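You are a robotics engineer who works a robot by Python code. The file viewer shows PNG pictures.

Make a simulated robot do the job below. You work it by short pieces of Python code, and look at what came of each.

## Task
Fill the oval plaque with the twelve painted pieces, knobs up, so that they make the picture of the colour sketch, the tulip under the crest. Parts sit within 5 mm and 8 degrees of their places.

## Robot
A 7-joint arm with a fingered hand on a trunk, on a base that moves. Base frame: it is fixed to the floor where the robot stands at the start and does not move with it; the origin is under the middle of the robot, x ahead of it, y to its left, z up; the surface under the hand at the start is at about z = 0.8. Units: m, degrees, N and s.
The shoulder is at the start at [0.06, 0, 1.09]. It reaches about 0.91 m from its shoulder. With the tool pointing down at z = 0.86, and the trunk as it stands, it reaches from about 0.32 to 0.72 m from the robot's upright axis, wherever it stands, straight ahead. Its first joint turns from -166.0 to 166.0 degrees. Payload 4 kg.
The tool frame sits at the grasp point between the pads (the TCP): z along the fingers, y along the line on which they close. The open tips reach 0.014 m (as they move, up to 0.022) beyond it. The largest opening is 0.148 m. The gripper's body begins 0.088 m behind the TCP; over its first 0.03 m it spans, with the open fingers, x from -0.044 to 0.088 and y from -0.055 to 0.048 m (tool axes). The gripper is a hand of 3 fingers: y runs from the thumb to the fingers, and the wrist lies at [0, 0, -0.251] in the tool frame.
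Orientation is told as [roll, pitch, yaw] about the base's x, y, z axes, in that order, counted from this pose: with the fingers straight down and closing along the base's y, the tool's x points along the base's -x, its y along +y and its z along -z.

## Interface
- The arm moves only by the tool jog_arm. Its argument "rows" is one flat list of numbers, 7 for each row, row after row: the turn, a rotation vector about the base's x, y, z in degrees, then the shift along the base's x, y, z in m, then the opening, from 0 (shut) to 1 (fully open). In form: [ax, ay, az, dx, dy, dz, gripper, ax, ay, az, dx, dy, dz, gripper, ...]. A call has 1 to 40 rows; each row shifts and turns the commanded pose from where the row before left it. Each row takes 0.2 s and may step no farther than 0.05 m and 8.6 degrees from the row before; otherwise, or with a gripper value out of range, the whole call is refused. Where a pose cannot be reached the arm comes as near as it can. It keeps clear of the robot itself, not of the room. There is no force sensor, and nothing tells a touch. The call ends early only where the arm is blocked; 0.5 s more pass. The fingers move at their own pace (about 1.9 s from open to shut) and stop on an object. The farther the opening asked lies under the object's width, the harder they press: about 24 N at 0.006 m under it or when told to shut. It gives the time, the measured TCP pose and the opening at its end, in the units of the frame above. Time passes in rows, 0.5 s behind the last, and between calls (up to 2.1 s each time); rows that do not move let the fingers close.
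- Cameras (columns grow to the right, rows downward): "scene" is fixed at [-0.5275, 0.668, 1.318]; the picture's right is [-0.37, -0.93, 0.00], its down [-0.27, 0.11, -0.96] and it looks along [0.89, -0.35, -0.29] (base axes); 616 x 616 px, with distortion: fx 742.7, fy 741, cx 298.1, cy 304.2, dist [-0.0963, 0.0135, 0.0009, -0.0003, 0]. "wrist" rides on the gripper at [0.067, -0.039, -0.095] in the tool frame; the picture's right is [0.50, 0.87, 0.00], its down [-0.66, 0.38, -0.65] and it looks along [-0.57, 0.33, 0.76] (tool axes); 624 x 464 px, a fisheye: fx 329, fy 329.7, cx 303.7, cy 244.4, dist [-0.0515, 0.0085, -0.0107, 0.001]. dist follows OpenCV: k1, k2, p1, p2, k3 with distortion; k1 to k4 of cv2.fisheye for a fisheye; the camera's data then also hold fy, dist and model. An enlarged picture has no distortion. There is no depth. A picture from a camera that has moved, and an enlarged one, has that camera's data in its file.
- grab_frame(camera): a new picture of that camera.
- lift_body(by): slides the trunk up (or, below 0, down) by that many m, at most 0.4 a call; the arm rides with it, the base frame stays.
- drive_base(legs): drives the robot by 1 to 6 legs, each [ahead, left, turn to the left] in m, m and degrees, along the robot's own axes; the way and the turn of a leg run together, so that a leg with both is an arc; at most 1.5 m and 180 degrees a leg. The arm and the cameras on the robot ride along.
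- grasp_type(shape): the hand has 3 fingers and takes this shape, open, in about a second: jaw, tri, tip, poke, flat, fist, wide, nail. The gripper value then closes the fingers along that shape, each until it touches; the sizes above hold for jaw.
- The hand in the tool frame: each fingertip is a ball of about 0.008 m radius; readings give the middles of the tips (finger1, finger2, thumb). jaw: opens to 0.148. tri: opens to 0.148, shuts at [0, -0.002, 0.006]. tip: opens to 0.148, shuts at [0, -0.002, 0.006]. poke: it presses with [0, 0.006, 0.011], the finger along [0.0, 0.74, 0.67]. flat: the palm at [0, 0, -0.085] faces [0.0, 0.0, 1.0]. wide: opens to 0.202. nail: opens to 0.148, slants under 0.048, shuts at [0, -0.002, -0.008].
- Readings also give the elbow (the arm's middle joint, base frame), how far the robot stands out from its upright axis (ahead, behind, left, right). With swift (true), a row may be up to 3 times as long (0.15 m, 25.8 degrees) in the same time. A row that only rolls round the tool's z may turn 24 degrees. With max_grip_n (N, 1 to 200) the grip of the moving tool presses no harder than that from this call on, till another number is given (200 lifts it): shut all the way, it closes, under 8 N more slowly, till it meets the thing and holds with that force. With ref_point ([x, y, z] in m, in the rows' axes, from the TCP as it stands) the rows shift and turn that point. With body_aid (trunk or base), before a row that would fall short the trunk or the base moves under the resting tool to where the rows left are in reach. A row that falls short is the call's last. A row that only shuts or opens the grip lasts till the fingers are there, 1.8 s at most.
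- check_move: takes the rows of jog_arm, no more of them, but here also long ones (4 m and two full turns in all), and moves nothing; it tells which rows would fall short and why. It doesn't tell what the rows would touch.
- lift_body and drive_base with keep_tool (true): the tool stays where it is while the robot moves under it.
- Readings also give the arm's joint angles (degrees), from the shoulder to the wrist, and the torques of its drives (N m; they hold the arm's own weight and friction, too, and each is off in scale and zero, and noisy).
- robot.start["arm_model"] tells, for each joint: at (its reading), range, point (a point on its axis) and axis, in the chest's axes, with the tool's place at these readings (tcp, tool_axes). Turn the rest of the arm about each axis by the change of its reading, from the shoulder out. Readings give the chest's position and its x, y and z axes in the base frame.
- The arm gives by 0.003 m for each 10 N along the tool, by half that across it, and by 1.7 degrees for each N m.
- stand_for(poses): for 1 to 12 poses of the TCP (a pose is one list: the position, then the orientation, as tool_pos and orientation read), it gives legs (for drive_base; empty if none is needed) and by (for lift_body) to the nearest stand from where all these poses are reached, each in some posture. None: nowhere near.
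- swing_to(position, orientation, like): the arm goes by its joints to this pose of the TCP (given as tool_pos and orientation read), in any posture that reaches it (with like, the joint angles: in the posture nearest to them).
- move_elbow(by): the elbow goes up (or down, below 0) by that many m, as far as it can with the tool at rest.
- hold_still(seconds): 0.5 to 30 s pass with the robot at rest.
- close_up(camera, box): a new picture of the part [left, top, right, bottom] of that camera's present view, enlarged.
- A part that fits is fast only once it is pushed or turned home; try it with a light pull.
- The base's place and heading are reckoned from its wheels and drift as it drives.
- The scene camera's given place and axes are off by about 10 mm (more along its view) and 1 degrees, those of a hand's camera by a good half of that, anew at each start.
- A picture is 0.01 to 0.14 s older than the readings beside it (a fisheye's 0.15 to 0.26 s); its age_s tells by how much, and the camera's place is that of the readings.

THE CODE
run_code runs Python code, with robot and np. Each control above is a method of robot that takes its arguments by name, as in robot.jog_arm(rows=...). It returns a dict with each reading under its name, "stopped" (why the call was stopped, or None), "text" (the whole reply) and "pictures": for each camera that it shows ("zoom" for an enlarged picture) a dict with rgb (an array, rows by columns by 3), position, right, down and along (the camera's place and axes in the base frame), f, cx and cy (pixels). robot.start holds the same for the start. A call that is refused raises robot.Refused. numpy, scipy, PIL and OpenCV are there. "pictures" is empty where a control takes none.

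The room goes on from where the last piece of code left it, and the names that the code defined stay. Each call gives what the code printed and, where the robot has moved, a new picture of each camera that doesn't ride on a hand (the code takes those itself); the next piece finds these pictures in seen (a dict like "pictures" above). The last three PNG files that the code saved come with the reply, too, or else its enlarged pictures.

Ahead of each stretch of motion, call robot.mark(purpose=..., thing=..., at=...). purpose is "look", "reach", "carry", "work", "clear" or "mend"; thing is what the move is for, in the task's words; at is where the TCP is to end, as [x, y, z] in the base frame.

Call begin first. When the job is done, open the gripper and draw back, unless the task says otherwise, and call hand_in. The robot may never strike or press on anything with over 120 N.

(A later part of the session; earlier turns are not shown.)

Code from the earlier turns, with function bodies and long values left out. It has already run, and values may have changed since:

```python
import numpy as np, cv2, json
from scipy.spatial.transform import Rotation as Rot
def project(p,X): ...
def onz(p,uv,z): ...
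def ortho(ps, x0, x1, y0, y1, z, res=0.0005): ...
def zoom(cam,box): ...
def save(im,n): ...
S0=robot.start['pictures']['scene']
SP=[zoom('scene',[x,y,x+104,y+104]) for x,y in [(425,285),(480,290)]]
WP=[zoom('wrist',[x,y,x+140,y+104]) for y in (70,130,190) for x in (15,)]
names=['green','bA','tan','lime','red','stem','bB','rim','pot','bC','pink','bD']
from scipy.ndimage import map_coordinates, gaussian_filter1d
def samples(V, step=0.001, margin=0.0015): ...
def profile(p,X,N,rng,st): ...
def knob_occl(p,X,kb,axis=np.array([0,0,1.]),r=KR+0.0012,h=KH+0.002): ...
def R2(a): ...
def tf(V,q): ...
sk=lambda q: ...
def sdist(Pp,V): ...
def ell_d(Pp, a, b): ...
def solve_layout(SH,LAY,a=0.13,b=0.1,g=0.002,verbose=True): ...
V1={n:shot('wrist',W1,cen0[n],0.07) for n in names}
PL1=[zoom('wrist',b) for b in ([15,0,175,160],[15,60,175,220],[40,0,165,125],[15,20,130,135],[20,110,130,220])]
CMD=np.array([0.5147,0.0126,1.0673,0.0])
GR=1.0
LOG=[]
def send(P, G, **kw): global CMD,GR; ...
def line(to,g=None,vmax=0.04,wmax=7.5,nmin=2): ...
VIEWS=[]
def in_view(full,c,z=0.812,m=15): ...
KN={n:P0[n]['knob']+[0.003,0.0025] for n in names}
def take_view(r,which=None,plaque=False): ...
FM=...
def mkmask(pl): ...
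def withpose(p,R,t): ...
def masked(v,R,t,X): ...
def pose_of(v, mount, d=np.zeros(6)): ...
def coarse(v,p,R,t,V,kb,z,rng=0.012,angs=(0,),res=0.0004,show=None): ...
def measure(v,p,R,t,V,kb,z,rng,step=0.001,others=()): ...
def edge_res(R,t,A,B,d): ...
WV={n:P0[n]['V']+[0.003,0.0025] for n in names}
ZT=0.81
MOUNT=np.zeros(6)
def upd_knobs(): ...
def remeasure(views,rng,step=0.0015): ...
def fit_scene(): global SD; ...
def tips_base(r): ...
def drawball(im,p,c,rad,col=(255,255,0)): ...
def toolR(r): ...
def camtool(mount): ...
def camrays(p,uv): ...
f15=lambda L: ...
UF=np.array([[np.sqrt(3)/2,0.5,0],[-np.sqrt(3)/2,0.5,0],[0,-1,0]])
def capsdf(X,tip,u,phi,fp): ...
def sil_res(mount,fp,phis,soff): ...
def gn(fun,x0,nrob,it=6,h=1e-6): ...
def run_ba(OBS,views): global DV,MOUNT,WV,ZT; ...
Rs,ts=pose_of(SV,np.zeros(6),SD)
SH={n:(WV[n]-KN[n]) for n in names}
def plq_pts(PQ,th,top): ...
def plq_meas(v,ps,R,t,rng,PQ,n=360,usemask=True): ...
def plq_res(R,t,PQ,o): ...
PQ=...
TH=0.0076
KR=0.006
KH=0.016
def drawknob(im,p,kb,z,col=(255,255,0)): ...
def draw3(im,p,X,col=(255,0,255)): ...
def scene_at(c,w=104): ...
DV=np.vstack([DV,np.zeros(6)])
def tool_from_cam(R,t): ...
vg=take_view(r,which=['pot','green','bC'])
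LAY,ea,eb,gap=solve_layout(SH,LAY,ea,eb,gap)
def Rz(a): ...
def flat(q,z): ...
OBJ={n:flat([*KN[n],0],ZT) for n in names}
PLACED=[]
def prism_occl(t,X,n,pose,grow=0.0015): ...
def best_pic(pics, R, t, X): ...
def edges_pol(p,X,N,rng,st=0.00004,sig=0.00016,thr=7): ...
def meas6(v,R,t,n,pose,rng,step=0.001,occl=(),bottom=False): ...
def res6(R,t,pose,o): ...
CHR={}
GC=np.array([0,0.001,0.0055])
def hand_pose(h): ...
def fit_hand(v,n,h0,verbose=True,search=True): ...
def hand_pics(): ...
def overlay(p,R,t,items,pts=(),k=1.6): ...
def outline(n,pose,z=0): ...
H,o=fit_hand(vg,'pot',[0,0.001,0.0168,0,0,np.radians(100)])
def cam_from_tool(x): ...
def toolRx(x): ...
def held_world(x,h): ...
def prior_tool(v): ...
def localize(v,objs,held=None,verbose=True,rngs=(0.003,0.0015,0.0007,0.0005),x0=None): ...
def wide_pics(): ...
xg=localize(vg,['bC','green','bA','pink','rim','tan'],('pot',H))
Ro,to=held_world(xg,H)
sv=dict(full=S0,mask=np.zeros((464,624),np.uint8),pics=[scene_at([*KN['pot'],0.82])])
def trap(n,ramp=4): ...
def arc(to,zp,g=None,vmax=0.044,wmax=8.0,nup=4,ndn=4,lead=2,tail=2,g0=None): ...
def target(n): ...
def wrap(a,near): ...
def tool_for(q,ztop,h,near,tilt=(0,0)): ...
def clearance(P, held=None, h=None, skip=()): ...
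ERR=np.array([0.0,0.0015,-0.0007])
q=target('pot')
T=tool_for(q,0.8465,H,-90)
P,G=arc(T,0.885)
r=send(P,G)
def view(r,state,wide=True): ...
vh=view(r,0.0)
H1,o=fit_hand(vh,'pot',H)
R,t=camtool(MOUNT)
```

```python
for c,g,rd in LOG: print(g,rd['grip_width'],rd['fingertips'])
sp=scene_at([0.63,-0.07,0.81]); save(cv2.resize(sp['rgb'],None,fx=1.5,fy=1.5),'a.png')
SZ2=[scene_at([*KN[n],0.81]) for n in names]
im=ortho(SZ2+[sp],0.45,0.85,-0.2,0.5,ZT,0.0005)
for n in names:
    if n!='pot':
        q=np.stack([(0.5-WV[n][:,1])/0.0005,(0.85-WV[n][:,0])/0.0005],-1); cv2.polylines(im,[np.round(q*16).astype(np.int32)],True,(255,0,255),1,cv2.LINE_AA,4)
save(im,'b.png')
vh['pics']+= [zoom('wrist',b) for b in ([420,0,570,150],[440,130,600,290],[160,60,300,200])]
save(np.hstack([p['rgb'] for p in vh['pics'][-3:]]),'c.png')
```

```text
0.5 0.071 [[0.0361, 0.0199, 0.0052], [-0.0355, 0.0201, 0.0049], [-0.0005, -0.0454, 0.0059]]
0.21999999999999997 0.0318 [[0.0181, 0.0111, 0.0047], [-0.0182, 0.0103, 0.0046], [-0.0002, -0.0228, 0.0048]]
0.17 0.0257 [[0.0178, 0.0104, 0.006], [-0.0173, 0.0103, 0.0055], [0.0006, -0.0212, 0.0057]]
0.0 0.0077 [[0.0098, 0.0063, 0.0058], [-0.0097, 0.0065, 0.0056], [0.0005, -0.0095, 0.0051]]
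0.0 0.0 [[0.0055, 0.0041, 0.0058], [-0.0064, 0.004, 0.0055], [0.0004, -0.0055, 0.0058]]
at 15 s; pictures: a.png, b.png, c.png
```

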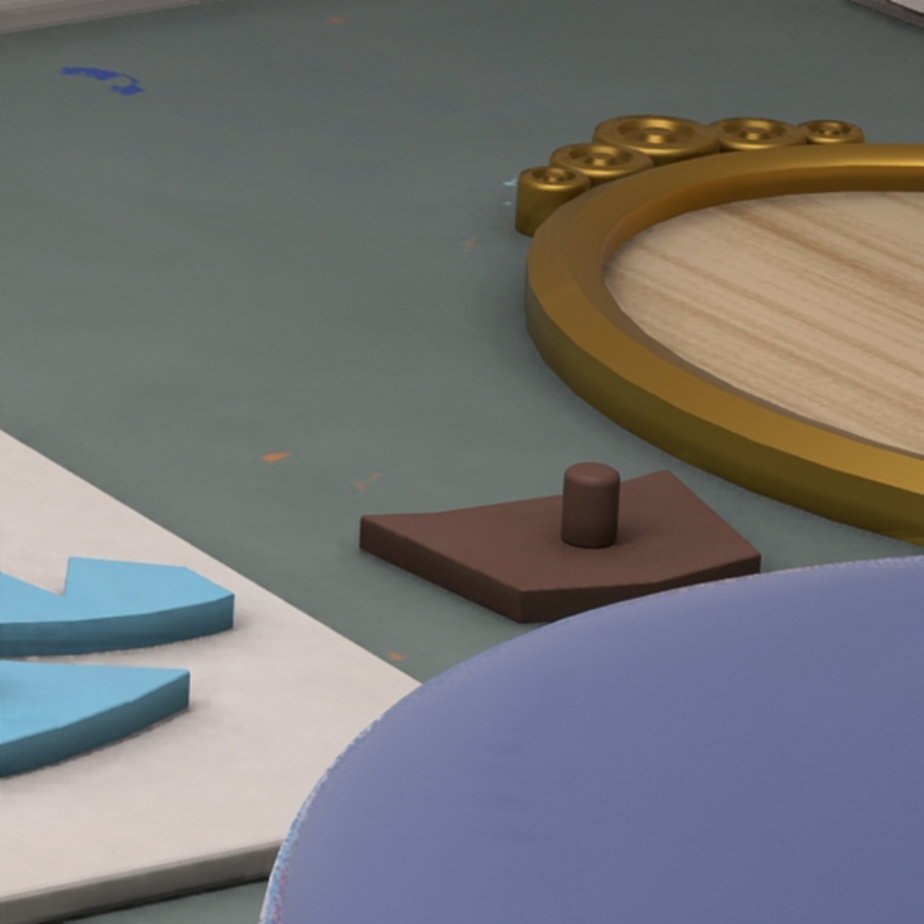

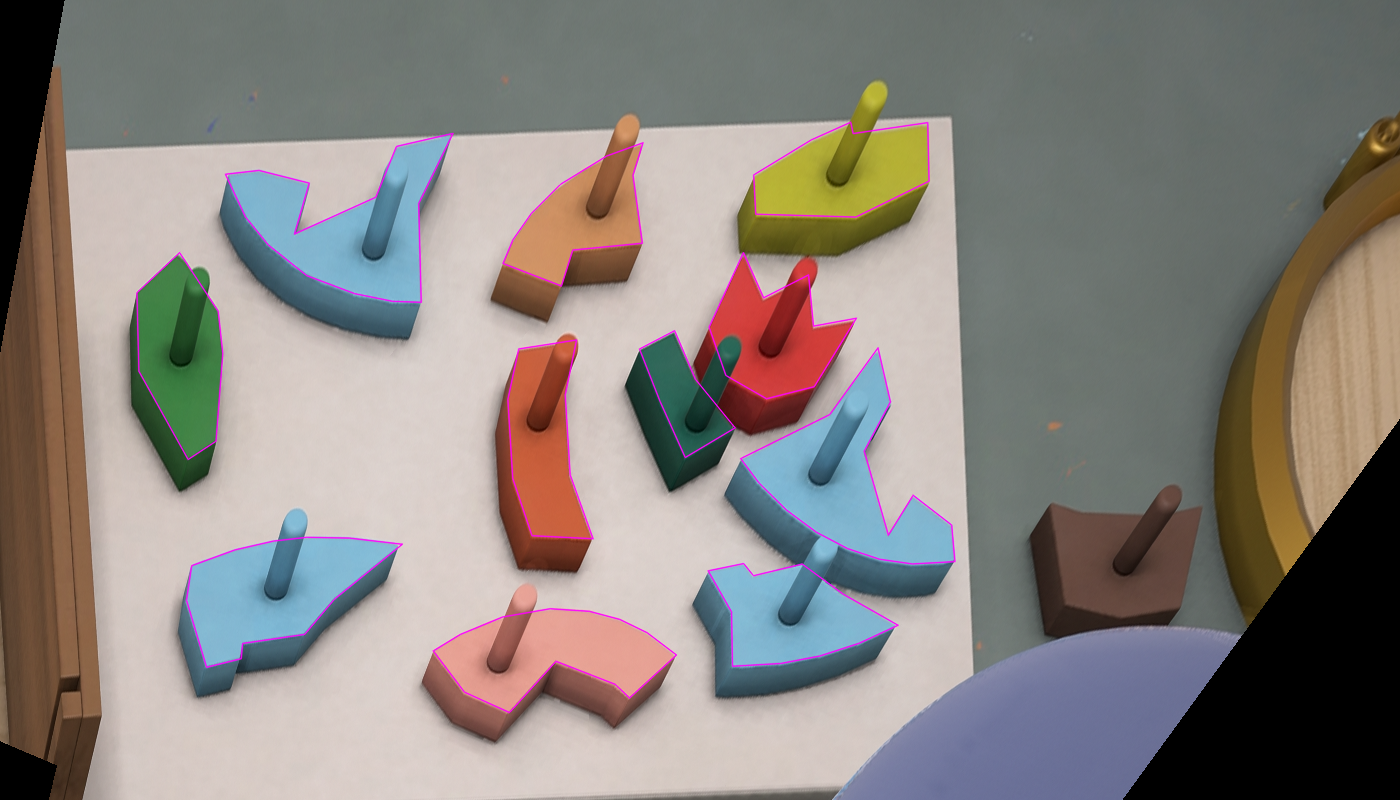

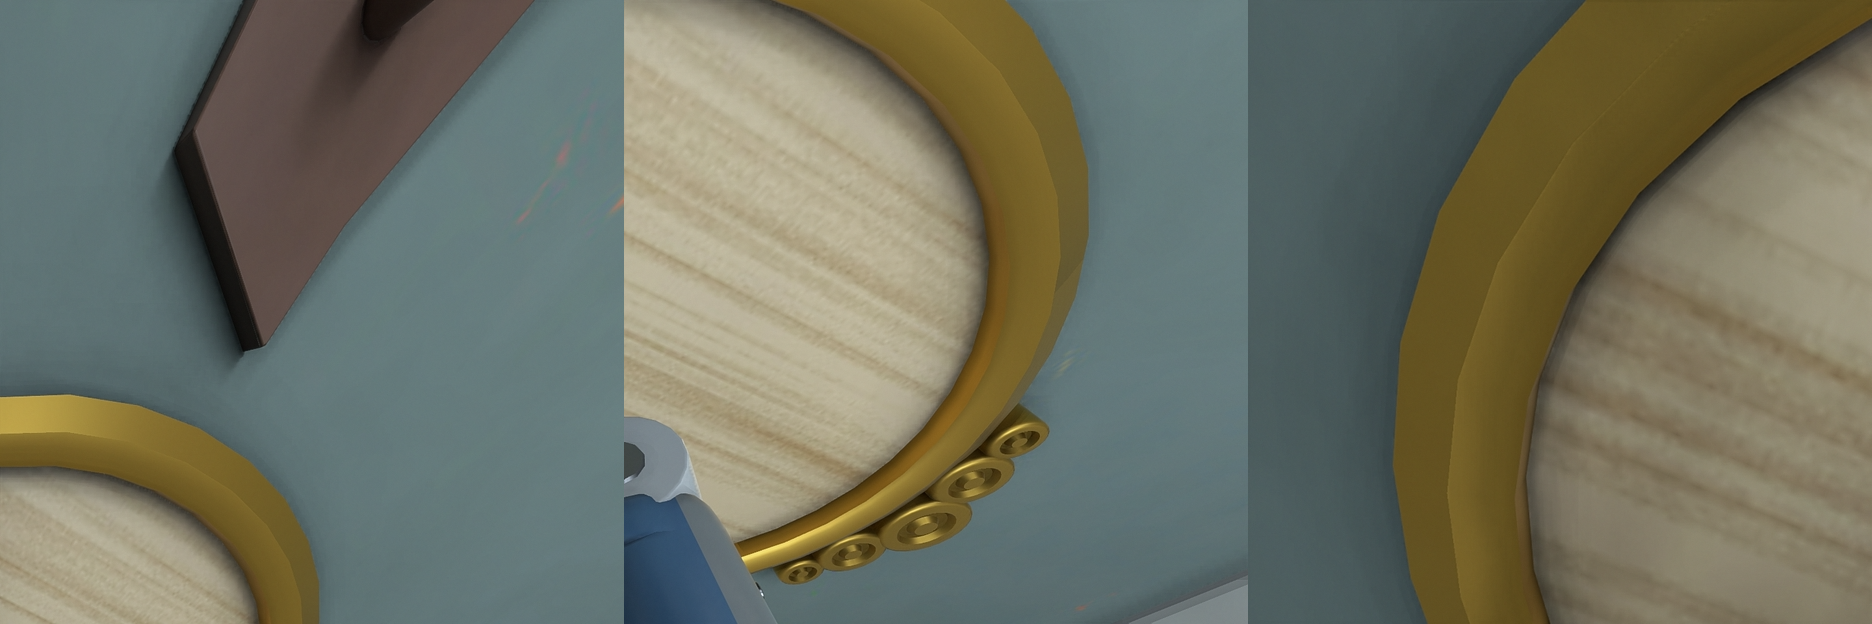

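```python
FM['shut']=[[(165,464,54),(203,272,40),(284,236,27),(296,224,26)],[(316,464,28),(318,255,25)],[(478,464,50),(437,270,36),(370,222,24),(340,224,28)]]
vh['mask']=mkmask(FM['shut'])
def plq_meas2(v,R,t,rng,PQ,n=900,occl=(),nseg=None):
    th=(np.arange(n)+0.5)*2*np.pi/n; X,N=plq_pts(PQ,th,np.zeros(n)); w=((t-X)*N).sum(1)/(t[2]-X[:,2]); top=w>0
    X,N=plq_pts(PQ,th,top*1.0)
    if nseg: X=X-N*(1-polyr(th,nseg))[:,None]*0.115
    ok=(np.abs(w)>0.06)&~masked(v,R,t,X)
    for m,pm in occl: ok&=~prism_occl(t,X,m,pm)&~knob_occl(dict(position=t),X,pm[1],pm[0][:,2])&~((sdist(X[:,:2],outline(m,pm)[:,:2])[0]<0.004)&(pm[1][2]<0.814))
    kk=best_pic(v['pics'],R,t,X); out=[(np.zeros(0),np.zeros(0),np.zeros((0,3)))]
    for jp in set(kk[ok])-{-1}:
        q=ok&(kk==jp); p=withpose(v['pics'][jp],R,t); s,pr,o=profile(p,X[q],N[q],rng+0.0008,0.00005)
        f=pr[...,2]/(pr[...,0]+pr[...,1]+10)*2; g=-gaussian_filter1d(f,3,axis=1,order=1,mode='nearest')*(np.abs(s)<=rng); j=g.argmax(1); k=np.arange(q.sum())
        fi=f[k,j-14]; fo=f[k,np.clip(j+14,None,len(s)-1)]; ri=pr[k,j-14]
        o&=(fi>0.55)&(fi<0.95)&(fo<0.5)&(np.abs(s[j])<rng-0.0001)&(ri[:,0]>ri[:,2])
        d=(X[q]+N[q]*s[j][:,None]-t)@R.T; d/=np.linalg.norm(d,axis=1,keepdims=True); out.append((th[q][o],top[q][o]*1.0,d[o]))
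    return [np.concatenate(q) for q in zip(*out)]
def polyr(th,N): a=2*np.pi/N; return np.cos(a/2)/np.cos((th%a)-a/2)
def plq_res2(R,t,PQ,o,nseg=None):
    th,top,d=o; D=d@R; z=np.where(top,PQ[6],PQ[5]); L=(z-t[2])/D[:,2]; X=t+D*L[:,None]
    q=(X[:,:2]-PQ[:2])@R2(PQ[2]); a=PQ[3]+PQ[7]*top; b=PQ[4]+PQ[7]*top
    k=polyr(np.arctan2(q[:,1]/b,q[:,0]/a),nseg) if nseg else 1; e=ell_d(q,a*k,b*k)
    _,N=plq_pts(PQ,th,top); Tn=np.cross([0,0,1.],N); n=np.cross(Tn,D); n/=np.linalg.norm(n,axis=1,keepdims=True)
    return e*np.abs((n*N).sum(1)),L
xp=prior_tool(vh); x=xp.copy(); sd=np.r_[[0.0012]*3,np.radians([0.12,0.12,0.25])]
for rng in (0.005,0.002,0.001):
    o=plq_meas2(vh,*cam_from_tool(x),rng,PQ); x,C,rr=gn(lambda y:np.r_[plq_res2(*cam_from_tool(y),PQ,o)[0]/0.0003,(y-xp)/sd],x,len(o[0]))
print(len(o[0]),o[1].sum(),np.round((x[:3]-vh['cmd'][:3])*1000,2),np.round(np.degrees(x[3:]),2),np.round(np.degrees(xp[3:]),2))
e=plq_res2(*cam_from_tool(x),PQ,o)[0]
print([(N,round(abs(np.mean((e-e.mean())*np.exp(1j*N*o[0])))*1e6)) for N in range(24,68,2)])
im=np.full((400,1440,3),255,np.uint8)
for a,b,c in zip(o[0],e,o[1]): cv2.circle(im,(int(np.degrees(a)*4),int(200-b*2e5)),2,(255,0,0) if c else (0,0,255),-1)
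cv2.line(im,(0,200),(1440,200),(0,0,0)); save(im,'a.png'); xh=x.copy()
```

```text
556 90.0 [-2.58  1.71 -1.31] [-1.900e-01 -2.000e-02 -9.131e+01] [-2.300e-01  2.000e-02 -9.112e+01]
[(24, 4), (26, 20), (28, 14), (30, 9), (32, 17), (34, 9), (36, 10), (38, 13), (40, 47), (42, 8), (44, 9), (46, 7), (48, 8), (50, 3), (52, 5), (54, 8), (56, 8), (58, 2), (60, 6), (62, 4), (64, 3), (66, 7)]
at 15 s; pictures: a.png
```

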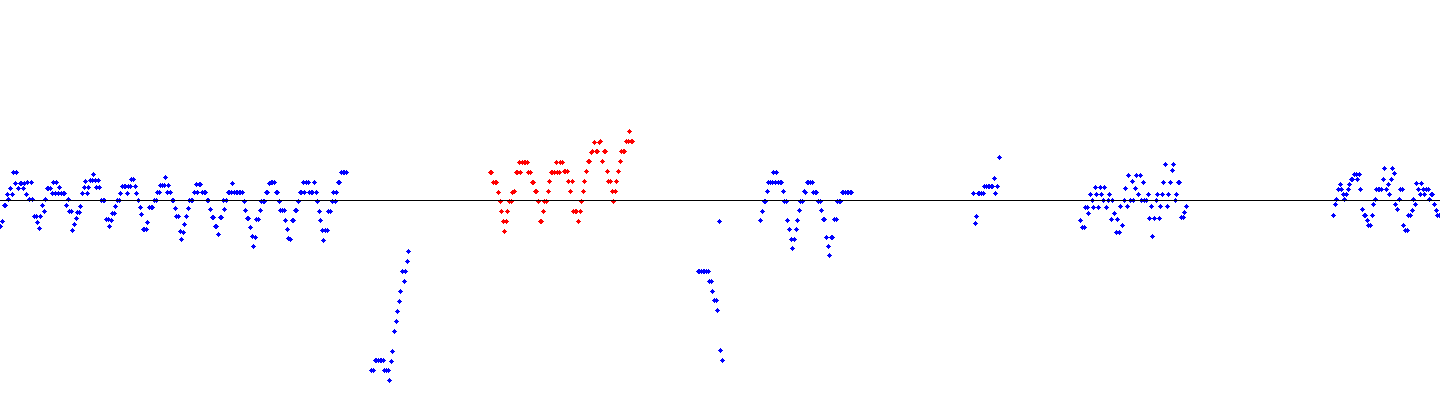

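```python
NS=40
def plq_obs(v,R,t,rng,occl=()):
    o=plq_meas2(v,R,t,rng,PQ,occl=occl,nseg=NS); X,N=plq_pts(PQ,o[0],o[1]); w=((t-X)*N).sum(1)/(t[2]-X[:,2]); k=(w<-0.25)|(w>0.06)
    return [a[k] for a in o]
VIEWS[0]['pics']=WP; VIEWS[1]['pics']=PL1[1:]; svp=dict(full=S0,mask=np.zeros((464,624),np.uint8),pics=SP)
FIX=[(VIEWS[0],pose_of(VIEWS[0],MOUNT,DV[0]),0.0003),(VIEWS[1],pose_of(VIEWS[1],MOUNT,DV[1]),0.0003),(svp,(Rs,ts),0.0003)]
xp=prior_tool(vh); xp[:3]=vh['cmd'][:3]+[-0.0008,0.0015,-0.0008]
for rng in (0.0015,0.001):
    PO=[plq_obs(v,*P,rng) for v,P,_ in FIX]; oh=plq_obs(vh,*cam_from_tool(xh),rng); m=sum(len(o[0]) for o in PO)+len(oh[0])
    def res(x):
        r=[plq_res2(P[0],P[1]+x[14+3*i:17+3*i],x[:8],o,NS)[0]/s_ for i,((v,P,s_),o) in enumerate(zip(FIX,PO))]
        return np.r_[np.concatenate(r),plq_res2(*cam_from_tool(x[8:14]),x[:8],oh,NS)[0]/0.00012,x[7]/0.001,(x[8:14]-xp)/sd,x[14:]/0.0005]
    x,C,rr=gn(res,np.r_[PQ,xh,np.zeros(9)],m,it=12); PQ=x[:8].copy(); xh=x[8:14].copy()
    print(np.round(PQ,5),round(np.degrees(PQ[2]),2),np.round(np.sqrt(np.diag(C))[:8]*1000,2),np.round((xh[:3]-vh['cmd'][:3])*1000,2),np.round(np.degrees(xh[3:]),2),np.round(x[14:]*1000,1),np.median(np.abs(rr[:m])))
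e=plq_res2(*cam_from_tool(xh),PQ,oh,NS)[0]; print('rms',e.std()*1000)
# the pot on the table
sv=dict(full=S0,mask=np.zeros((464,624),np.uint8),pics=[sp])
kb=onz(sp,(np.array([590,537])+0.5)/1.5-0.5,0.8075); y=np.r_[kb,np.radians(3)]
for rng in (0.004,0.002,0.001,0.0007):
    pose=lambda y:flat([y[0],y[1],y[3]],y[2])
    o=meas6(sv,Rs,ts,'pot',pose(y),rng,bottom=True); o2=meas6(vh,*cam_from_tool(xh),'pot',pose(y),rng)
    y,C,rr=gn(lambda y:np.r_[res6(Rs,ts,pose(y),o)/0.0003,res6(*cam_from_tool(xh),pose(y),o2)/0.0003,(y[2]-0.8075)/0.003],y,len(o[0])+len(o2[0])); print(len(o[0]),len(o2[0]),np.round(y[:3],4),np.degrees(y[3]),np.median(np.abs(rr)))
OBJ['pot']=pose(y)
save(np.hstack([overlay(sp,Rs,ts,[(outline('pot',OBJ['pot']),(255,0,255))],[o[2]],1),overlay(vh['pics'][-3],*cam_from_tool(xh),[(outline('pot',OBJ['pot']),(255,0,255))],[o2[2]],1)[:616]]),'a.png')
```

```text
[ 6.4560e-01 -2.4990e-01  6.4190e-02  1.3034e-01  1.0039e-01  8.0461e-01
  8.1152e-01 -8.0000e-05] 3.68 [0.54 0.48 2.46 0.25 0.21 0.57 0.49 0.13] [-2.27  1.92 -1.04] [-1.800e-01  3.000e-02 -9.132e+01] [ 0.  -0.3 -0.2 -0.1 -0.2  0.   0.3  0.4  0.2] 0.1902024288540358
[ 6.4580e-01 -2.4995e-01  6.4510e-02  1.3049e-01  1.0050e-01  8.0444e-01
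  8.1149e-01 -8.0000e-05] 3.7 [0.55 0.48 2.49 0.26 0.22 0.58 0.5  0.13] [-2.2   1.89 -1.04] [-1.80e-01  4.00e-02 -9.13e+01] [ 0.  -0.3 -0.2 -0.1 -0.1  0.1  0.3  0.4  0.1] 0.18604501610464405
rms 0.04814973261175033
263 102 [ 0.5856 -0.0737  0.8065] 2.7031484341037313 0.34444401337908265
259 106 [ 0.5856 -0.0737  0.8064] 2.738887046832414 0.38431201324699954
253 106 [ 0.5856 -0.0737  0.8065] 2.7607663951704846 0.35985276500799507
239 106 [ 0.5856 -0.0737  0.8065] 2.7494064983284896 0.30592920944503943
at 15 s; pictures: a.png
```

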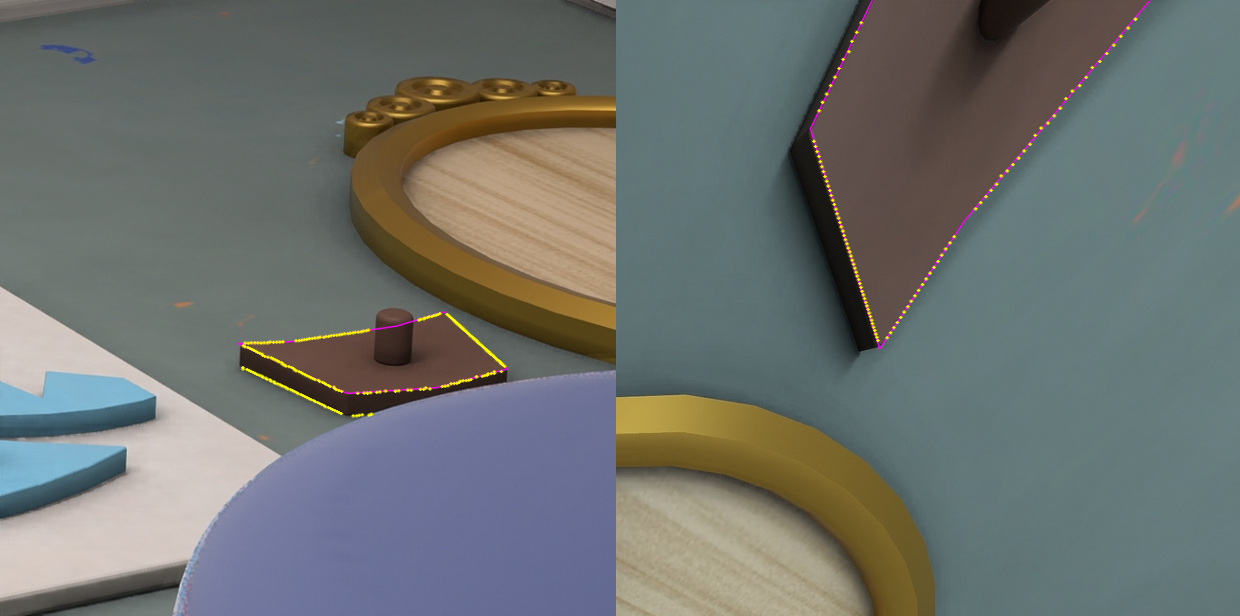

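```python
def localize(v,objs,held=None,plaque=False,verbose=True,rngs=(0.003,0.0015,0.0007,0.0005),x0=None,free=()):
    # free: resting pieces whose own x,y,yaw are fitted too (weakly tied to what is known of them)
    xp=prior_tool(v); x=xp.copy() if x0 is None else x0.copy(); sd=np.r_[[0.0015]*3,np.radians([0.12,0.12,0.25])]
    free=list(free); x=np.r_[x,np.zeros(3*len(free))]
    def ob(y,n):
        if n not in free: return OBJ[n]
        d=y[6+3*free.index(n):9+3*free.index(n)]; return Rz(d[2])@OBJ[n][0],OBJ[n][1]+[d[0],d[1],0]
    for rng in rngs:
        R,t=cam_from_tool(x[:6]); oc=[(m,ob(x,m)) for m in OBJ if held is None or m!=held[0]]+([(held[0],held_world(x[:6],held[1]))] if held else [])
        O={n:meas6(v,R,t,n,ob(x,n),min(rng,0.0007) if (n in PLACED and plaque and n not in free) else rng,step=0.0012,occl=oc) for n in list(objs)+free}
        if plaque and rng>0.002: O={n:o for n,o in O.items() if n not in PLACED}
        O={n:o for n,o in O.items() if len(o[0])>5}
        op=plq_obs(v,R,t,max(rng,0.0008)*1.3,[q for q in oc if q[1][1][1]<0]) if plaque else None
        m=sum(len(o[0]) for o in O.values())+(len(op[0]) if plaque else 0); s_=0.0001+rng*0.1
        def f(y):
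            R,t=cam_from_tool(y[:6]); r=[res6(R,t,ob(y,n),o)/s_ for n,o in O.items()]
            if plaque: r.append(plq_res2(R,t,PQ,op,NS)[0]/s_)
            return np.concatenate(r+[(y[:6]-xp)/sd,y[6:]/np.tile([0.002,0.002,0.04],len(free))])
        x,C,rr=gn(f,x,m)
    if verbose: print('hand at',np.round(x[:3],4),np.round(np.degrees(x[3:6]),2),'true-cmd',np.round((x[:3]-v['cmd'][:3])*1000,2),round(np.degrees(x[5])-v['cmd'][3],2),'sd',np.round(np.sqrt(np.diag(C))[:6]*[1e3,1e3,1e3,57,57,57],2),'n',{n:len(o[0]) for n,o in O.items()},len(op[0]) if plaque else '','mad',round(np.median(np.abs(rr[:m]))*0.15,3))
    v['x']=x[:6].copy(); v['O']=O; v['op']=op; v['free']={n:ob(x,n) for n in free}
    for n in free:
        i=6+3*free.index(n)
        if verbose: print('  ',n,'moved',np.round(x[i:i+2]*1000,2),round(np.degrees(x[i+2]),2),'sd',np.round(np.sqrt(np.diag(C))[i:i+3]*[1e3,1e3,57],2))
    return x[:6]
ERR=np.array([-0.0012,0.0018,-0.001])
kb=OBJ['pot'][1]; T=np.r_[kb+[0,0,0.04]-ERR,-91]
robot.mark(purpose='mend',thing='brown pot piece that slipped',at=[float(kb[0]),float(kb[1]),0.822])
P,G=arc(T,CMD[2],0.17,lead=0,tail=1); r=send(P,G); print(r['fingertips'])
va=view(r,0.17); xa=localize(va,['bD','bB'],plaque=True,free=['pot'])
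save(va['full']['rgb'],'w.png')
```

```text
t 16.7 stopped None cmd [ 5.868e-01 -7.550e-02  8.475e-01 -9.100e+01] err mm [-0.  -3.1 -0.3] ori [0.1, 0.2, -91.0] w 0.0243 q [3.5, 34.2, -12.8, 113.8, 13.4, 33.3, -24.5]
[[0.0176, 0.0101, 0.0061], [-0.0175, 0.0101, 0.006], [0.0, -0.0204, 0.0057]]
hand at [ 0.5871 -0.0743  0.8472] [  0.16   0.2  -90.93] true-cmd [ 0.26  1.21 -0.29] 0.07 sd [0.08 0.1  0.11 0.05 0.02 0.03] n {'bD': 7, 'bB': 187, 'pot': 97} 242 mad 0.05
   pot moved [ 0.43 -0.03] -0.32 sd [0.12 0.16 0.21]
at 17 s; pictures: scene, w.png
```

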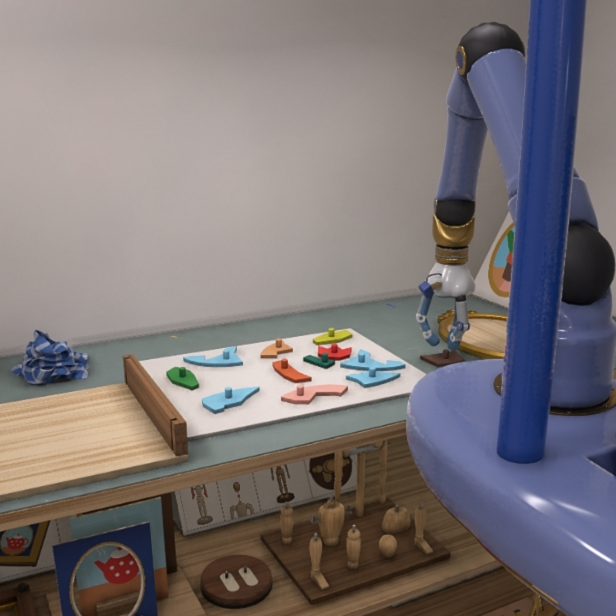

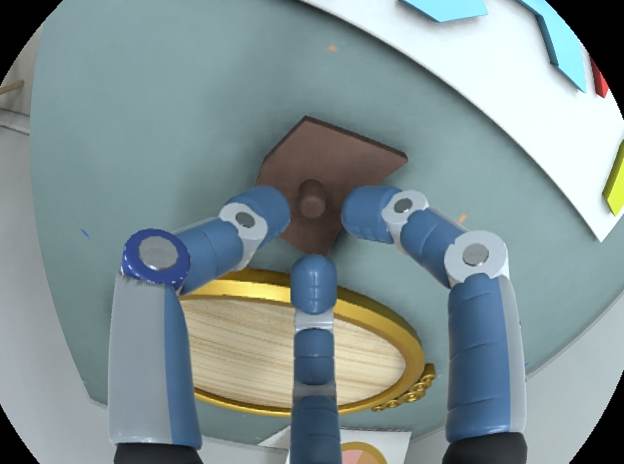

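```python
OBJ['pot']=va['free']['pot']; ERR=xa[:3]-CMD[:3]; kb=OBJ['pot'][1]
T=np.r_[kb+[0,0,0.0093+0.0058]-ERR,CMD[3]]
r=send(*line(T,vmax=0.01)); print(r['fingertips'],r['joint torques'],va['read']['joint torques'])
vb=view(r,0.17); xb=localize(vb,['bD','bB'],plaque=True,free=['pot'])
sp=scene_at([*kb[:2],0.82]); save(cv2.resize(sp['rgb'],None,fx=1.6,fy=1.6),'a.png'); save(vb['pics'][0]['rgb'],'b.png')
```

```text
t 17.7 stopped None cmd [ 5.858e-01 -7.490e-02  8.219e-01 -9.100e+01] err mm [ 0.4 -0.6  1.3] ori [0.1, 0.2, -90.9] w 0.0249 q [4.3, 37.2, -11.5, 114.2, 14.4, 29.9, -25.2]
[[0.0167, 0.01, 0.0063], [-0.0175, 0.0101, 0.006], [0.0, -0.0204, 0.0057]] [0.65, -8.9, -0.13, -4.6, 0.05, -0.22, -0.11] [0.72, -10.27, -0.57, -6.36, 0.04, -0.04, -0.09]
hand at [ 0.5861 -0.0736  0.8256] [  0.15   0.18 -90.91] true-cmd [0.25 1.34 3.68] 0.09 sd [0.09 0.13 0.15 0.06 0.03 0.04] n {'bB': 170, 'pot': 76} 104 mad 0.041
   pot moved [0.03 0.17] 0.47 sd [0.14 0.21 0.37]
at 18 s; pictures: scene, a.png, b.png
```

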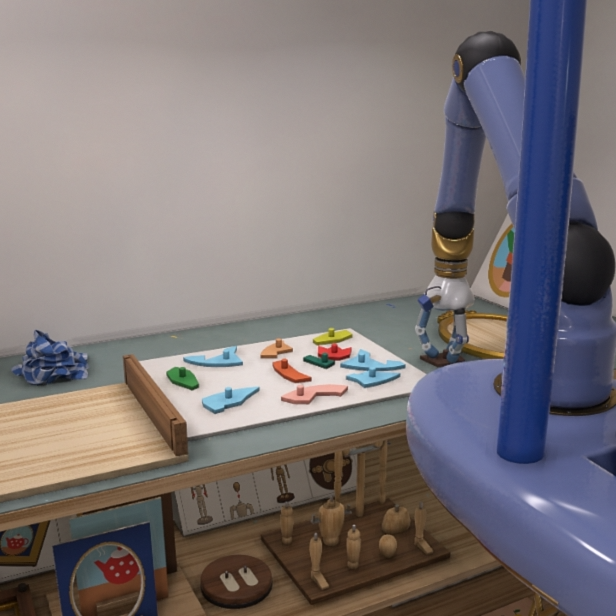

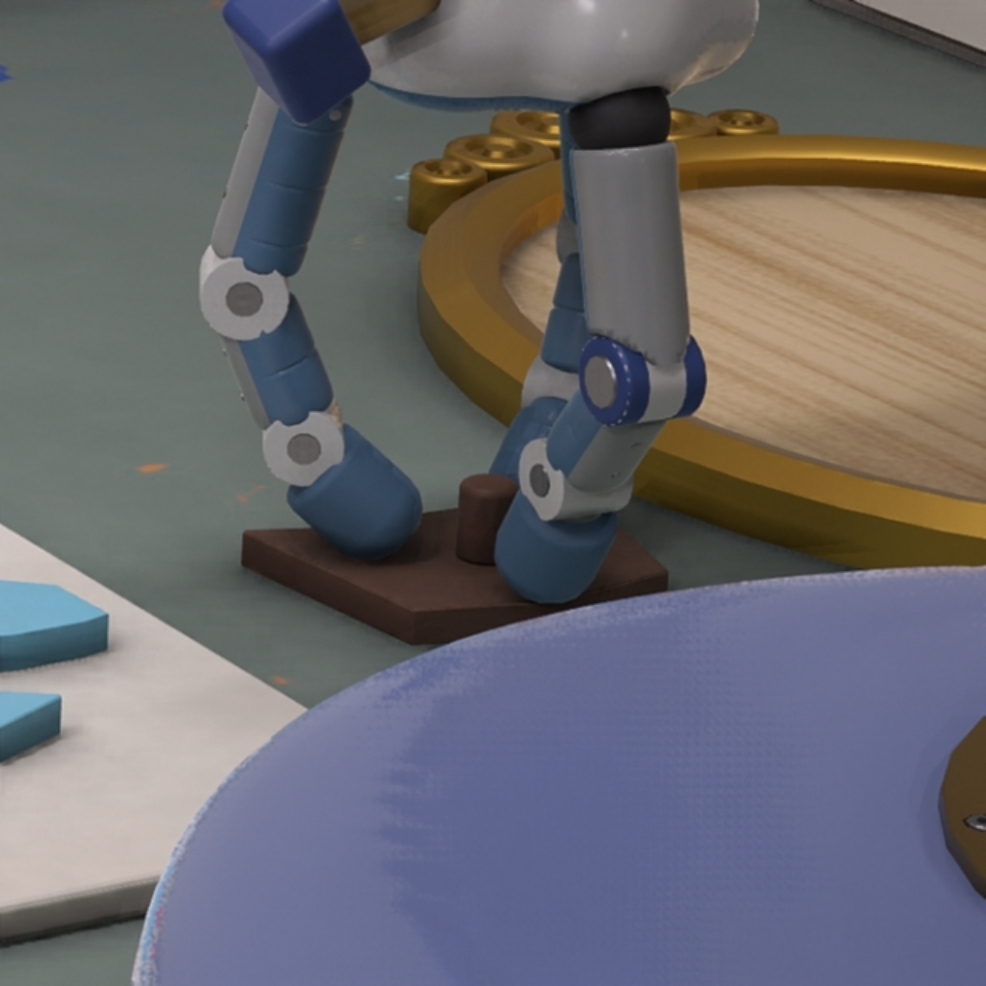

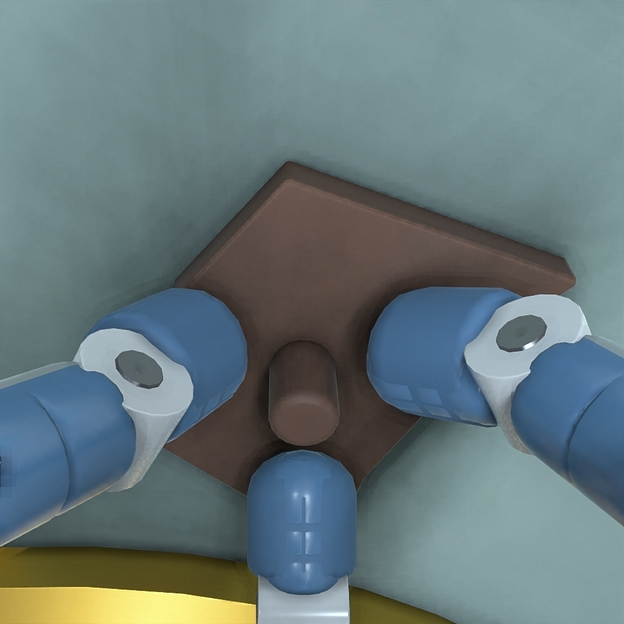

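```python
vb2=view(r,0.17); xb2=localize(vb2,['bD','bB'],plaque=True,free=['pot'],x0=xb)
for v_ in (vb,vb2): print(v_['full']['age_s'],v_['full']['position'],[p['age_s'] for p in v_['pics']])
print(robot.grab_frame(camera='wrist').keys())
sp=scene_at([*kb[:2],0.815],60); save(cv2.resize(sp['rgb'],None,fx=1.6,fy=1.6),'a.png')
```

```text
hand at [ 0.5861 -0.0736  0.8256] [  0.14   0.17 -90.9 ] true-cmd [0.27 1.35 3.7 ] 0.1 sd [0.11 0.13 0.16 0.07 0.04 0.05] n {'bB': 170, 'pot': 75} 93 mad 0.038
   pot moved [0.06 0.17] 0.48 sd [0.15 0.22 0.37]
0.187 [ 0.5494 -0.0071  0.9176] [0.187, 0.187, 0.187, 0.187, 0.187, 0.187, 0.187, 0.187, 0.187, 0.187]
0.187 [ 0.5494 -0.0071  0.9176] [0.187, 0.187, 0.187, 0.187, 0.187, 0.187, 0.187, 0.187, 0.187, 0.187]
dict_keys(['stopped', 'text', 'taken', 'pictures'])
at 18 s; pictures: a.png
```

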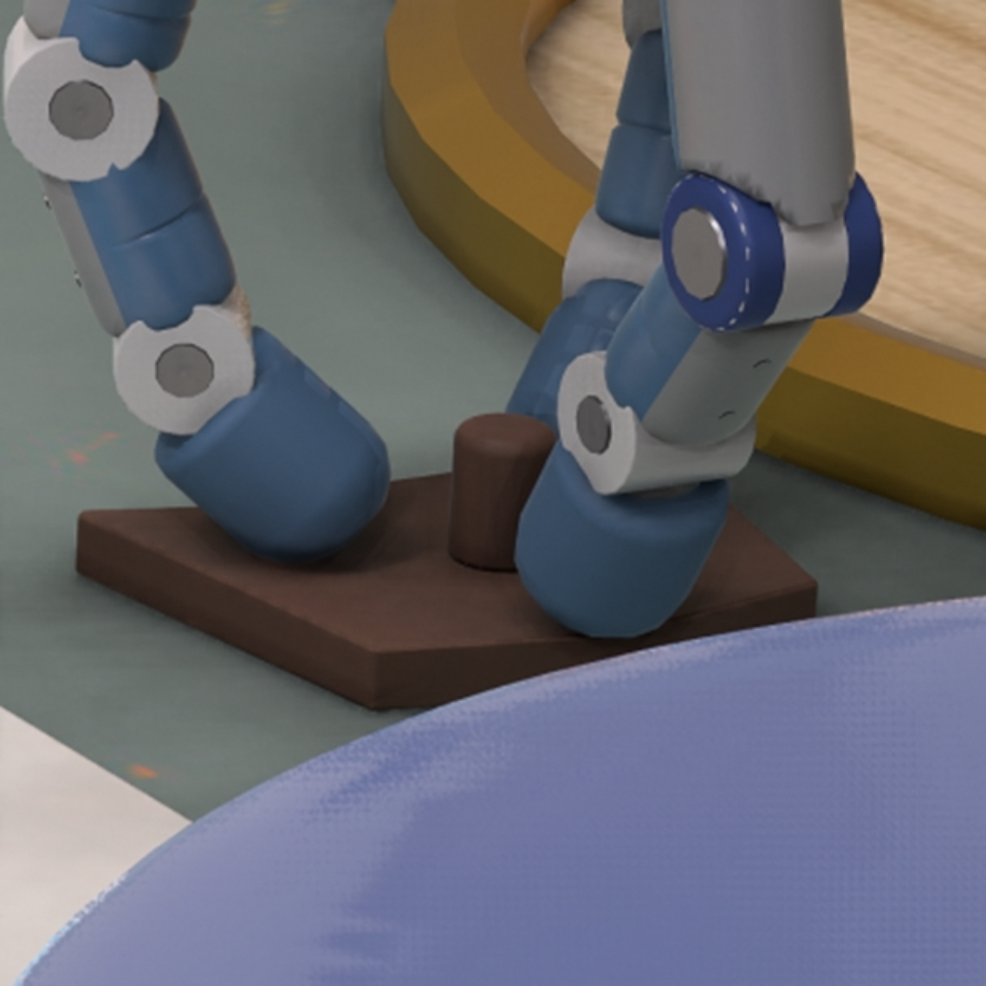

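```python
r=robot.hold_still(seconds=0.5); print(r['text'])
vb3=view(r,0.17); xb3=localize(vb3,['bD','bB'],plaque=True,free=['pot'],x0=xb); print(vb3['full']['age_s'],vb3['full']['position'])
sp=scene_at([*kb[:2],0.815],60); save(cv2.resize(sp['rgb'],None,fx=1.6,fy=1.6),'a.png')
```

```text
t: 18.2
tool_pos: [0.5862, -0.0755, 0.8229]
orientation: [0.1, 0.2, -90.9]
grip_width: 0.0259
shape: jaw
fingertips: [[0.0167, 0.01, 0.0063], [-0.0175, 0.0101, 0.006], [0.0, -0.0204, 0.0057]]
joint angles: [4.3, 37.2, -11.5, 114.3, 14.4, 29.8, -25.2]
joint torques: [0.12, -9.48, -0.52, -4.14, 0.02, 0.04, -0.06]
elbow: [0.4091, -0.0003, 1.3355]
trunk travel left (down, up): [-0.525, 0.065]
robot x, y, heading: [0.1239, 0.0233, -0.0]
stands out: [0.524, 0.322, 0.326, 0.289]
chest position: [0.119, 0.0239, 1.0895]
chest axes: [[1.0, -0.0008, 0.0001], [0.0008, 1.0, -0.0001], [-0.0001, 0.0001, 1.0]]
hand at [ 0.5853 -0.073   0.8222] [  0.11   0.17 -90.88] true-cmd [-0.5   1.92  0.28] 0.12 sd [0.12 0.13 0.2  0.08 0.04 0.05] n {'bB': 164, 'pot': 73} 85 mad 0.036
   pot moved [0.08 0.1 ] 0.51 sd [0.15 0.24 0.41]
0.165 [ 0.5493 -0.007   0.9173]
at 18 s; pictures: scene, a.png
```

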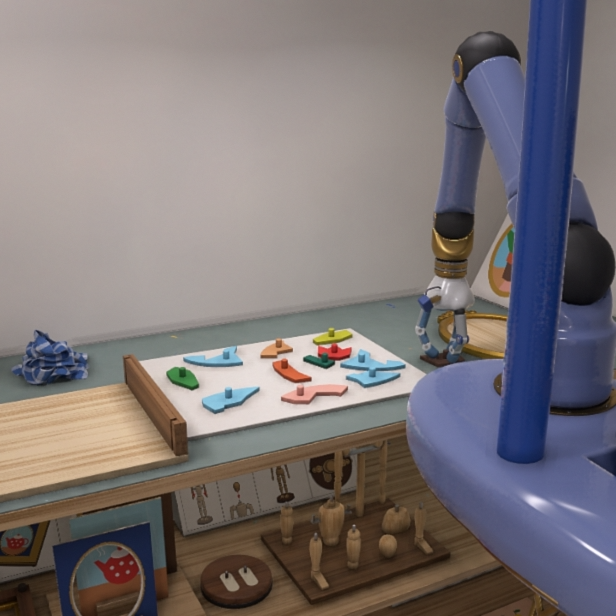

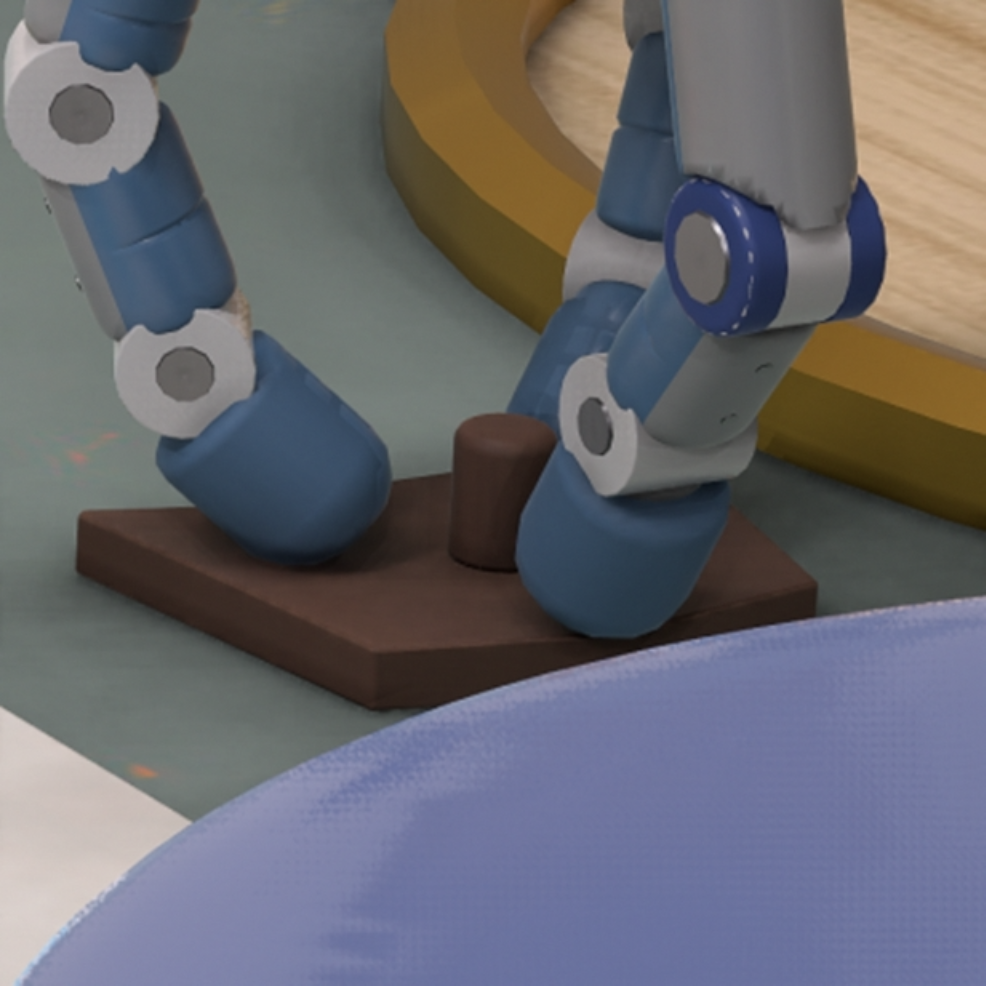

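```python
OBJ['pot']=vb3['free']['pot']
def go(P,G,settle=2,**kw): return send(list(P)+[P[-1]]*settle,list(G)+[G[-1]]*settle,**kw)
r=go([CMD.copy()],[0.0],settle=2,max_grip_n=5); print(r['fingertips'],r['joint torques'])
vg=view(r,0.0); h0=[0,0.0005,0.016,0,0,np.arctan2(OBJ['pot'][0][1,0],OBJ['pot'][0][0,0])-xb3[5]]; print(np.degrees(h0[5]))
def fit_hand(v,n,h0,verbose=True,search=True):
    R,t=camtool(MOUNT); pr=np.array([GC[0],GC[1],h0[2],0,0]); sd=np.array([0.0007,0.0007,0.002,0.03,0.03]); best=None
    for dy in ((0,-2,2,-4,4) if search else (0,)):
        h=np.array(h0,float); h[5]+=np.radians(dy)
        for rng in (0.002,0.0012,0.0007,0.0005):
            o=meas6(v,R,t,n,hand_pose(h),rng,step=0.0007,bottom=True); m=len(o[0])
            h,C,rr=gn(lambda x:np.r_[res6(R,t,hand_pose(x),o)/(0.0001+rng*0.1),(x[:5]-pr)/sd,(x[5]-h0[5])/0.2],h,m)
        sc=np.sum(np.abs(rr[:m])<1)
        if best is None or sc>best[0]: best=(sc,h,C,rr,m,o)
    sc,h,C,rr,m,o=best; v['oh']=o; v['h']=h
    if verbose: print('in hand',n,'n',m,'good',sc,'mad mm',round(np.median(np.abs(rr[:m]))*0.15,3),'xyz',np.round(h[:3]*1000,2),'tilt,yaw',np.round(np.degrees(h[3:]),2),'sd',np.round(np.sqrt(np.diag(C))*[1e3,1e3,1e3,57,57,57],2))
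    return h,o
GC=np.array([0,0.0004,0.0055])
H,o=fit_hand(vg,'pot',h0); xg=localize(vg,['bD','bB'],('pot',H),plaque=True)
s1=scene_at([*kb[:2],0.815],60)
r=go(*line(CMD+[0,0,0.004,0])); v1=view(r,0.0); H1,o=fit_hand(v1,'pot',H,search=False)
r=robot.hold_still(seconds=3); print(r['grip_width'],r['fingertips']); v2=view(r,0.0); H2,o=fit_hand(v2,'pot',H1,search=False)
s2=scene_at([*kb[:2],0.815],60)
save(np.hstack([s1['rgb'],s2['rgb']]),'a.png')
R,t=camtool(MOUNT); save(np.hstack([overlay(w['pics'][0],R,t,[(outline('pot',hand_pose(w['h'])),(255,0,255))],[w['oh'][2]],1.2) for w in (vg,v2)]),'b.png')
```

```text
t 19.3 stopped None cmd [ 5.858e-01 -7.490e-02  8.219e-01 -9.100e+01] err mm [ 0.4 -0.5  1.6] ori [0.2, 0.2, -90.9] w 0.0079 q [4.4, 37.1, -11.5, 114.3, 14.4, 29.8, -25.3]
[[0.01, 0.0057, 0.0062], [-0.0119, 0.0066, 0.0057], [-0.0001, -0.0117, 0.0067]] [0.47, -8.54, -0.06, -4.19, 0.07, 0.08, -0.1]
93.81498804825908
in hand pot n 253 good 223 mad mm 0.056 xyz [-0.19  1.49 15.83] tilt,yaw [ 1.76 -0.21 93.09] sd [0.13 0.12 0.33 0.38 0.3  0.2 ]
hand at [ 0.5854 -0.0731  0.8225] [  0.2    0.17 -90.88] true-cmd [-0.38  1.79  0.65] 0.12 sd [0.13 0.15 0.27 0.1  0.05 0.05] n {'bB': 166} 84 mad 0.038
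t 20.3 stopped None cmd [ 5.858e-01 -7.490e-02  8.259e-01 -9.100e+01] err mm [ 0.5 -1.  -1.1] ori [0.2, 0.2, -91.0] w 0.0099 q [4.3, 36.7, -11.6, 114.4, 14.3, 30.1, -25.1]
in hand pot n 235 good 156 mad mm 0.099 xyz [-0.46  0.42 15.56] tilt,yaw [-0.51  0.46 94.39] sd [0.16 0.15 0.38 0.44 0.33 0.21]
0.0093 [[0.0099, 0.0059, 0.0057], [-0.0107, 0.0064, 0.0057], [-0.0001, -0.0105, 0.0049]]
in hand pot n 233 good 145 mad mm 0.128 xyz [ 0.48  0.1  13.69] tilt,yaw [ 1.34  1.75 93.33] sd [0.18 0.14 0.38 0.45 0.32 0.23]
at 23 s; pictures: scene, a.png, b.png
```

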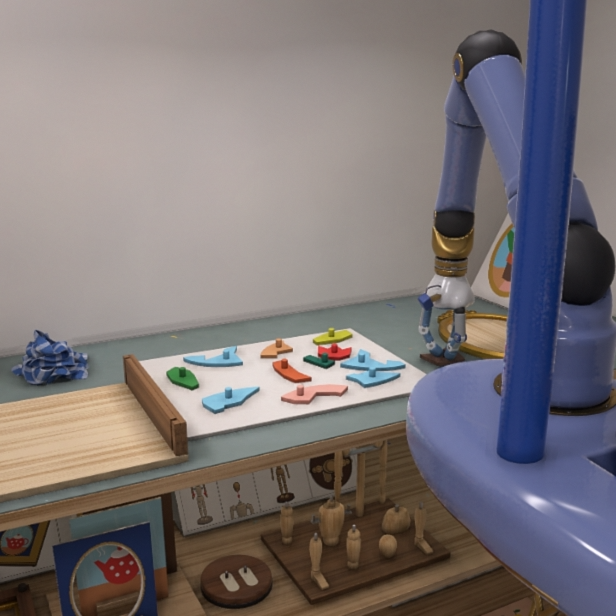

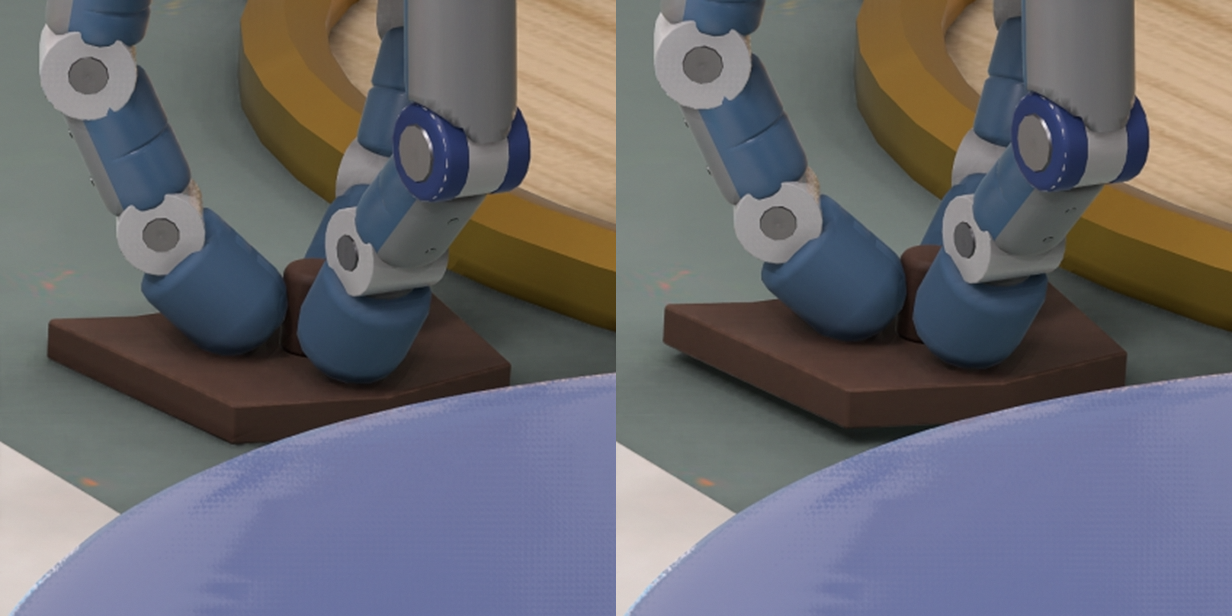

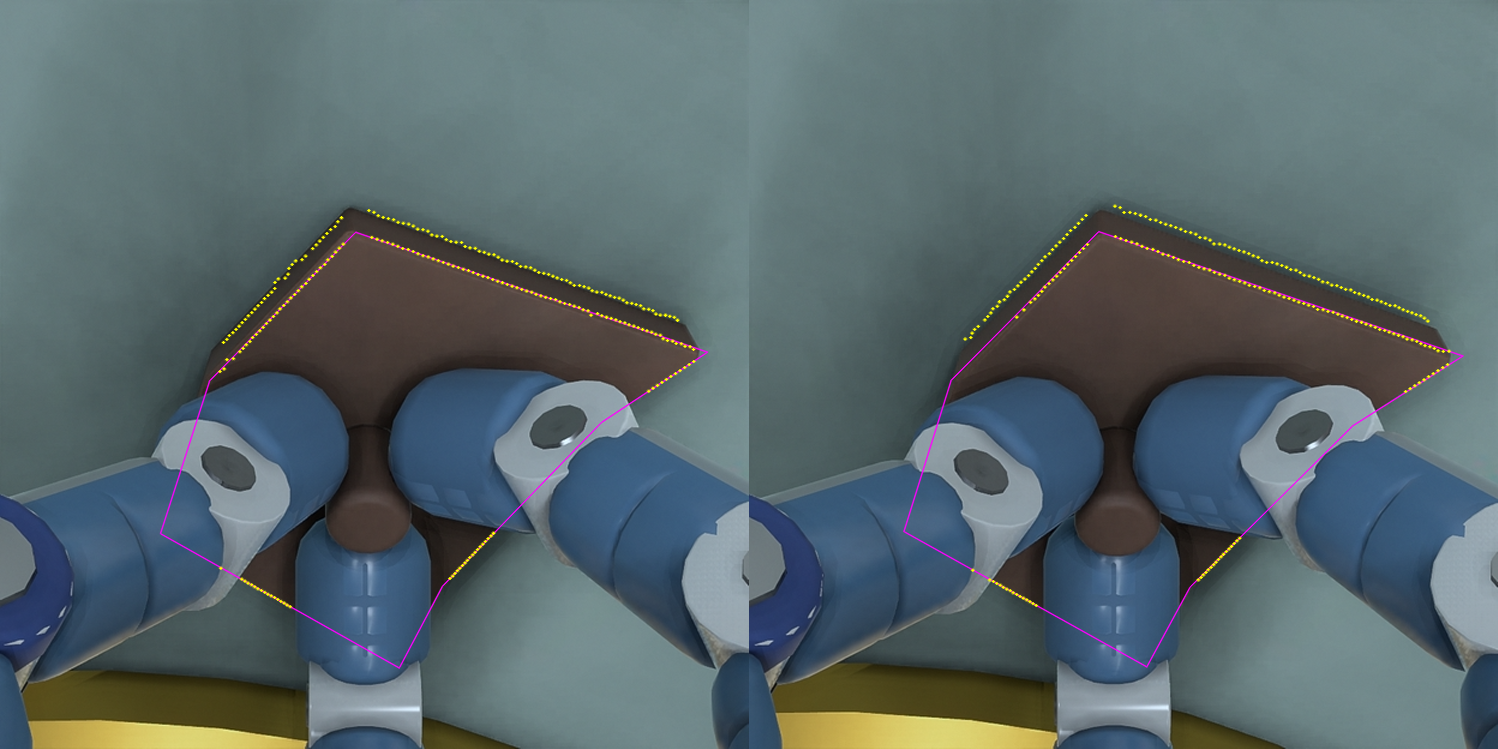

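```python
a=zoom('wrist',[260,120,364,224]); b=zoom('wrist',[340,130,444,234])
save(np.hstack([a['rgb'],b['rgb']]),'a.png')
def strips(v,R,t,n,pose,rng=0.004):
    E,T,X,N=samples(SH[n],0.00025,0.0005); X3=np.c_[X,np.zeros(len(X))]@pose[0].T+pose[1]; N3=np.c_[N,np.zeros(len(N))]@pose[0].T
    k=best_pic(v['pics'],R,t,X3); out=np.zeros((len(X),int(round(2*rng/0.00004))+1,3),np.uint8)
    for j in set(k)-{-1}:
        s,pr,ok=profile(withpose(v['pics'][j],R,t),X3[k==j],N3[k==j],rng,0.00004); out[k==j]=pr[:,:out.shape[1]]
    out=out.transpose(1,0,2)[::-1].copy(); out[out.shape[0]//2,::6]=(255,0,255); return out
R,t=camtool(MOUNT)
save(np.vstack([np.clip(strips(w,R,t,'pot',hand_pose(H))*1.6,0,255).astype(np.uint8) for w in (vg,v1,v2)]),'b.png')
```

```text
at 23 s; pictures: a.png, b.png
```

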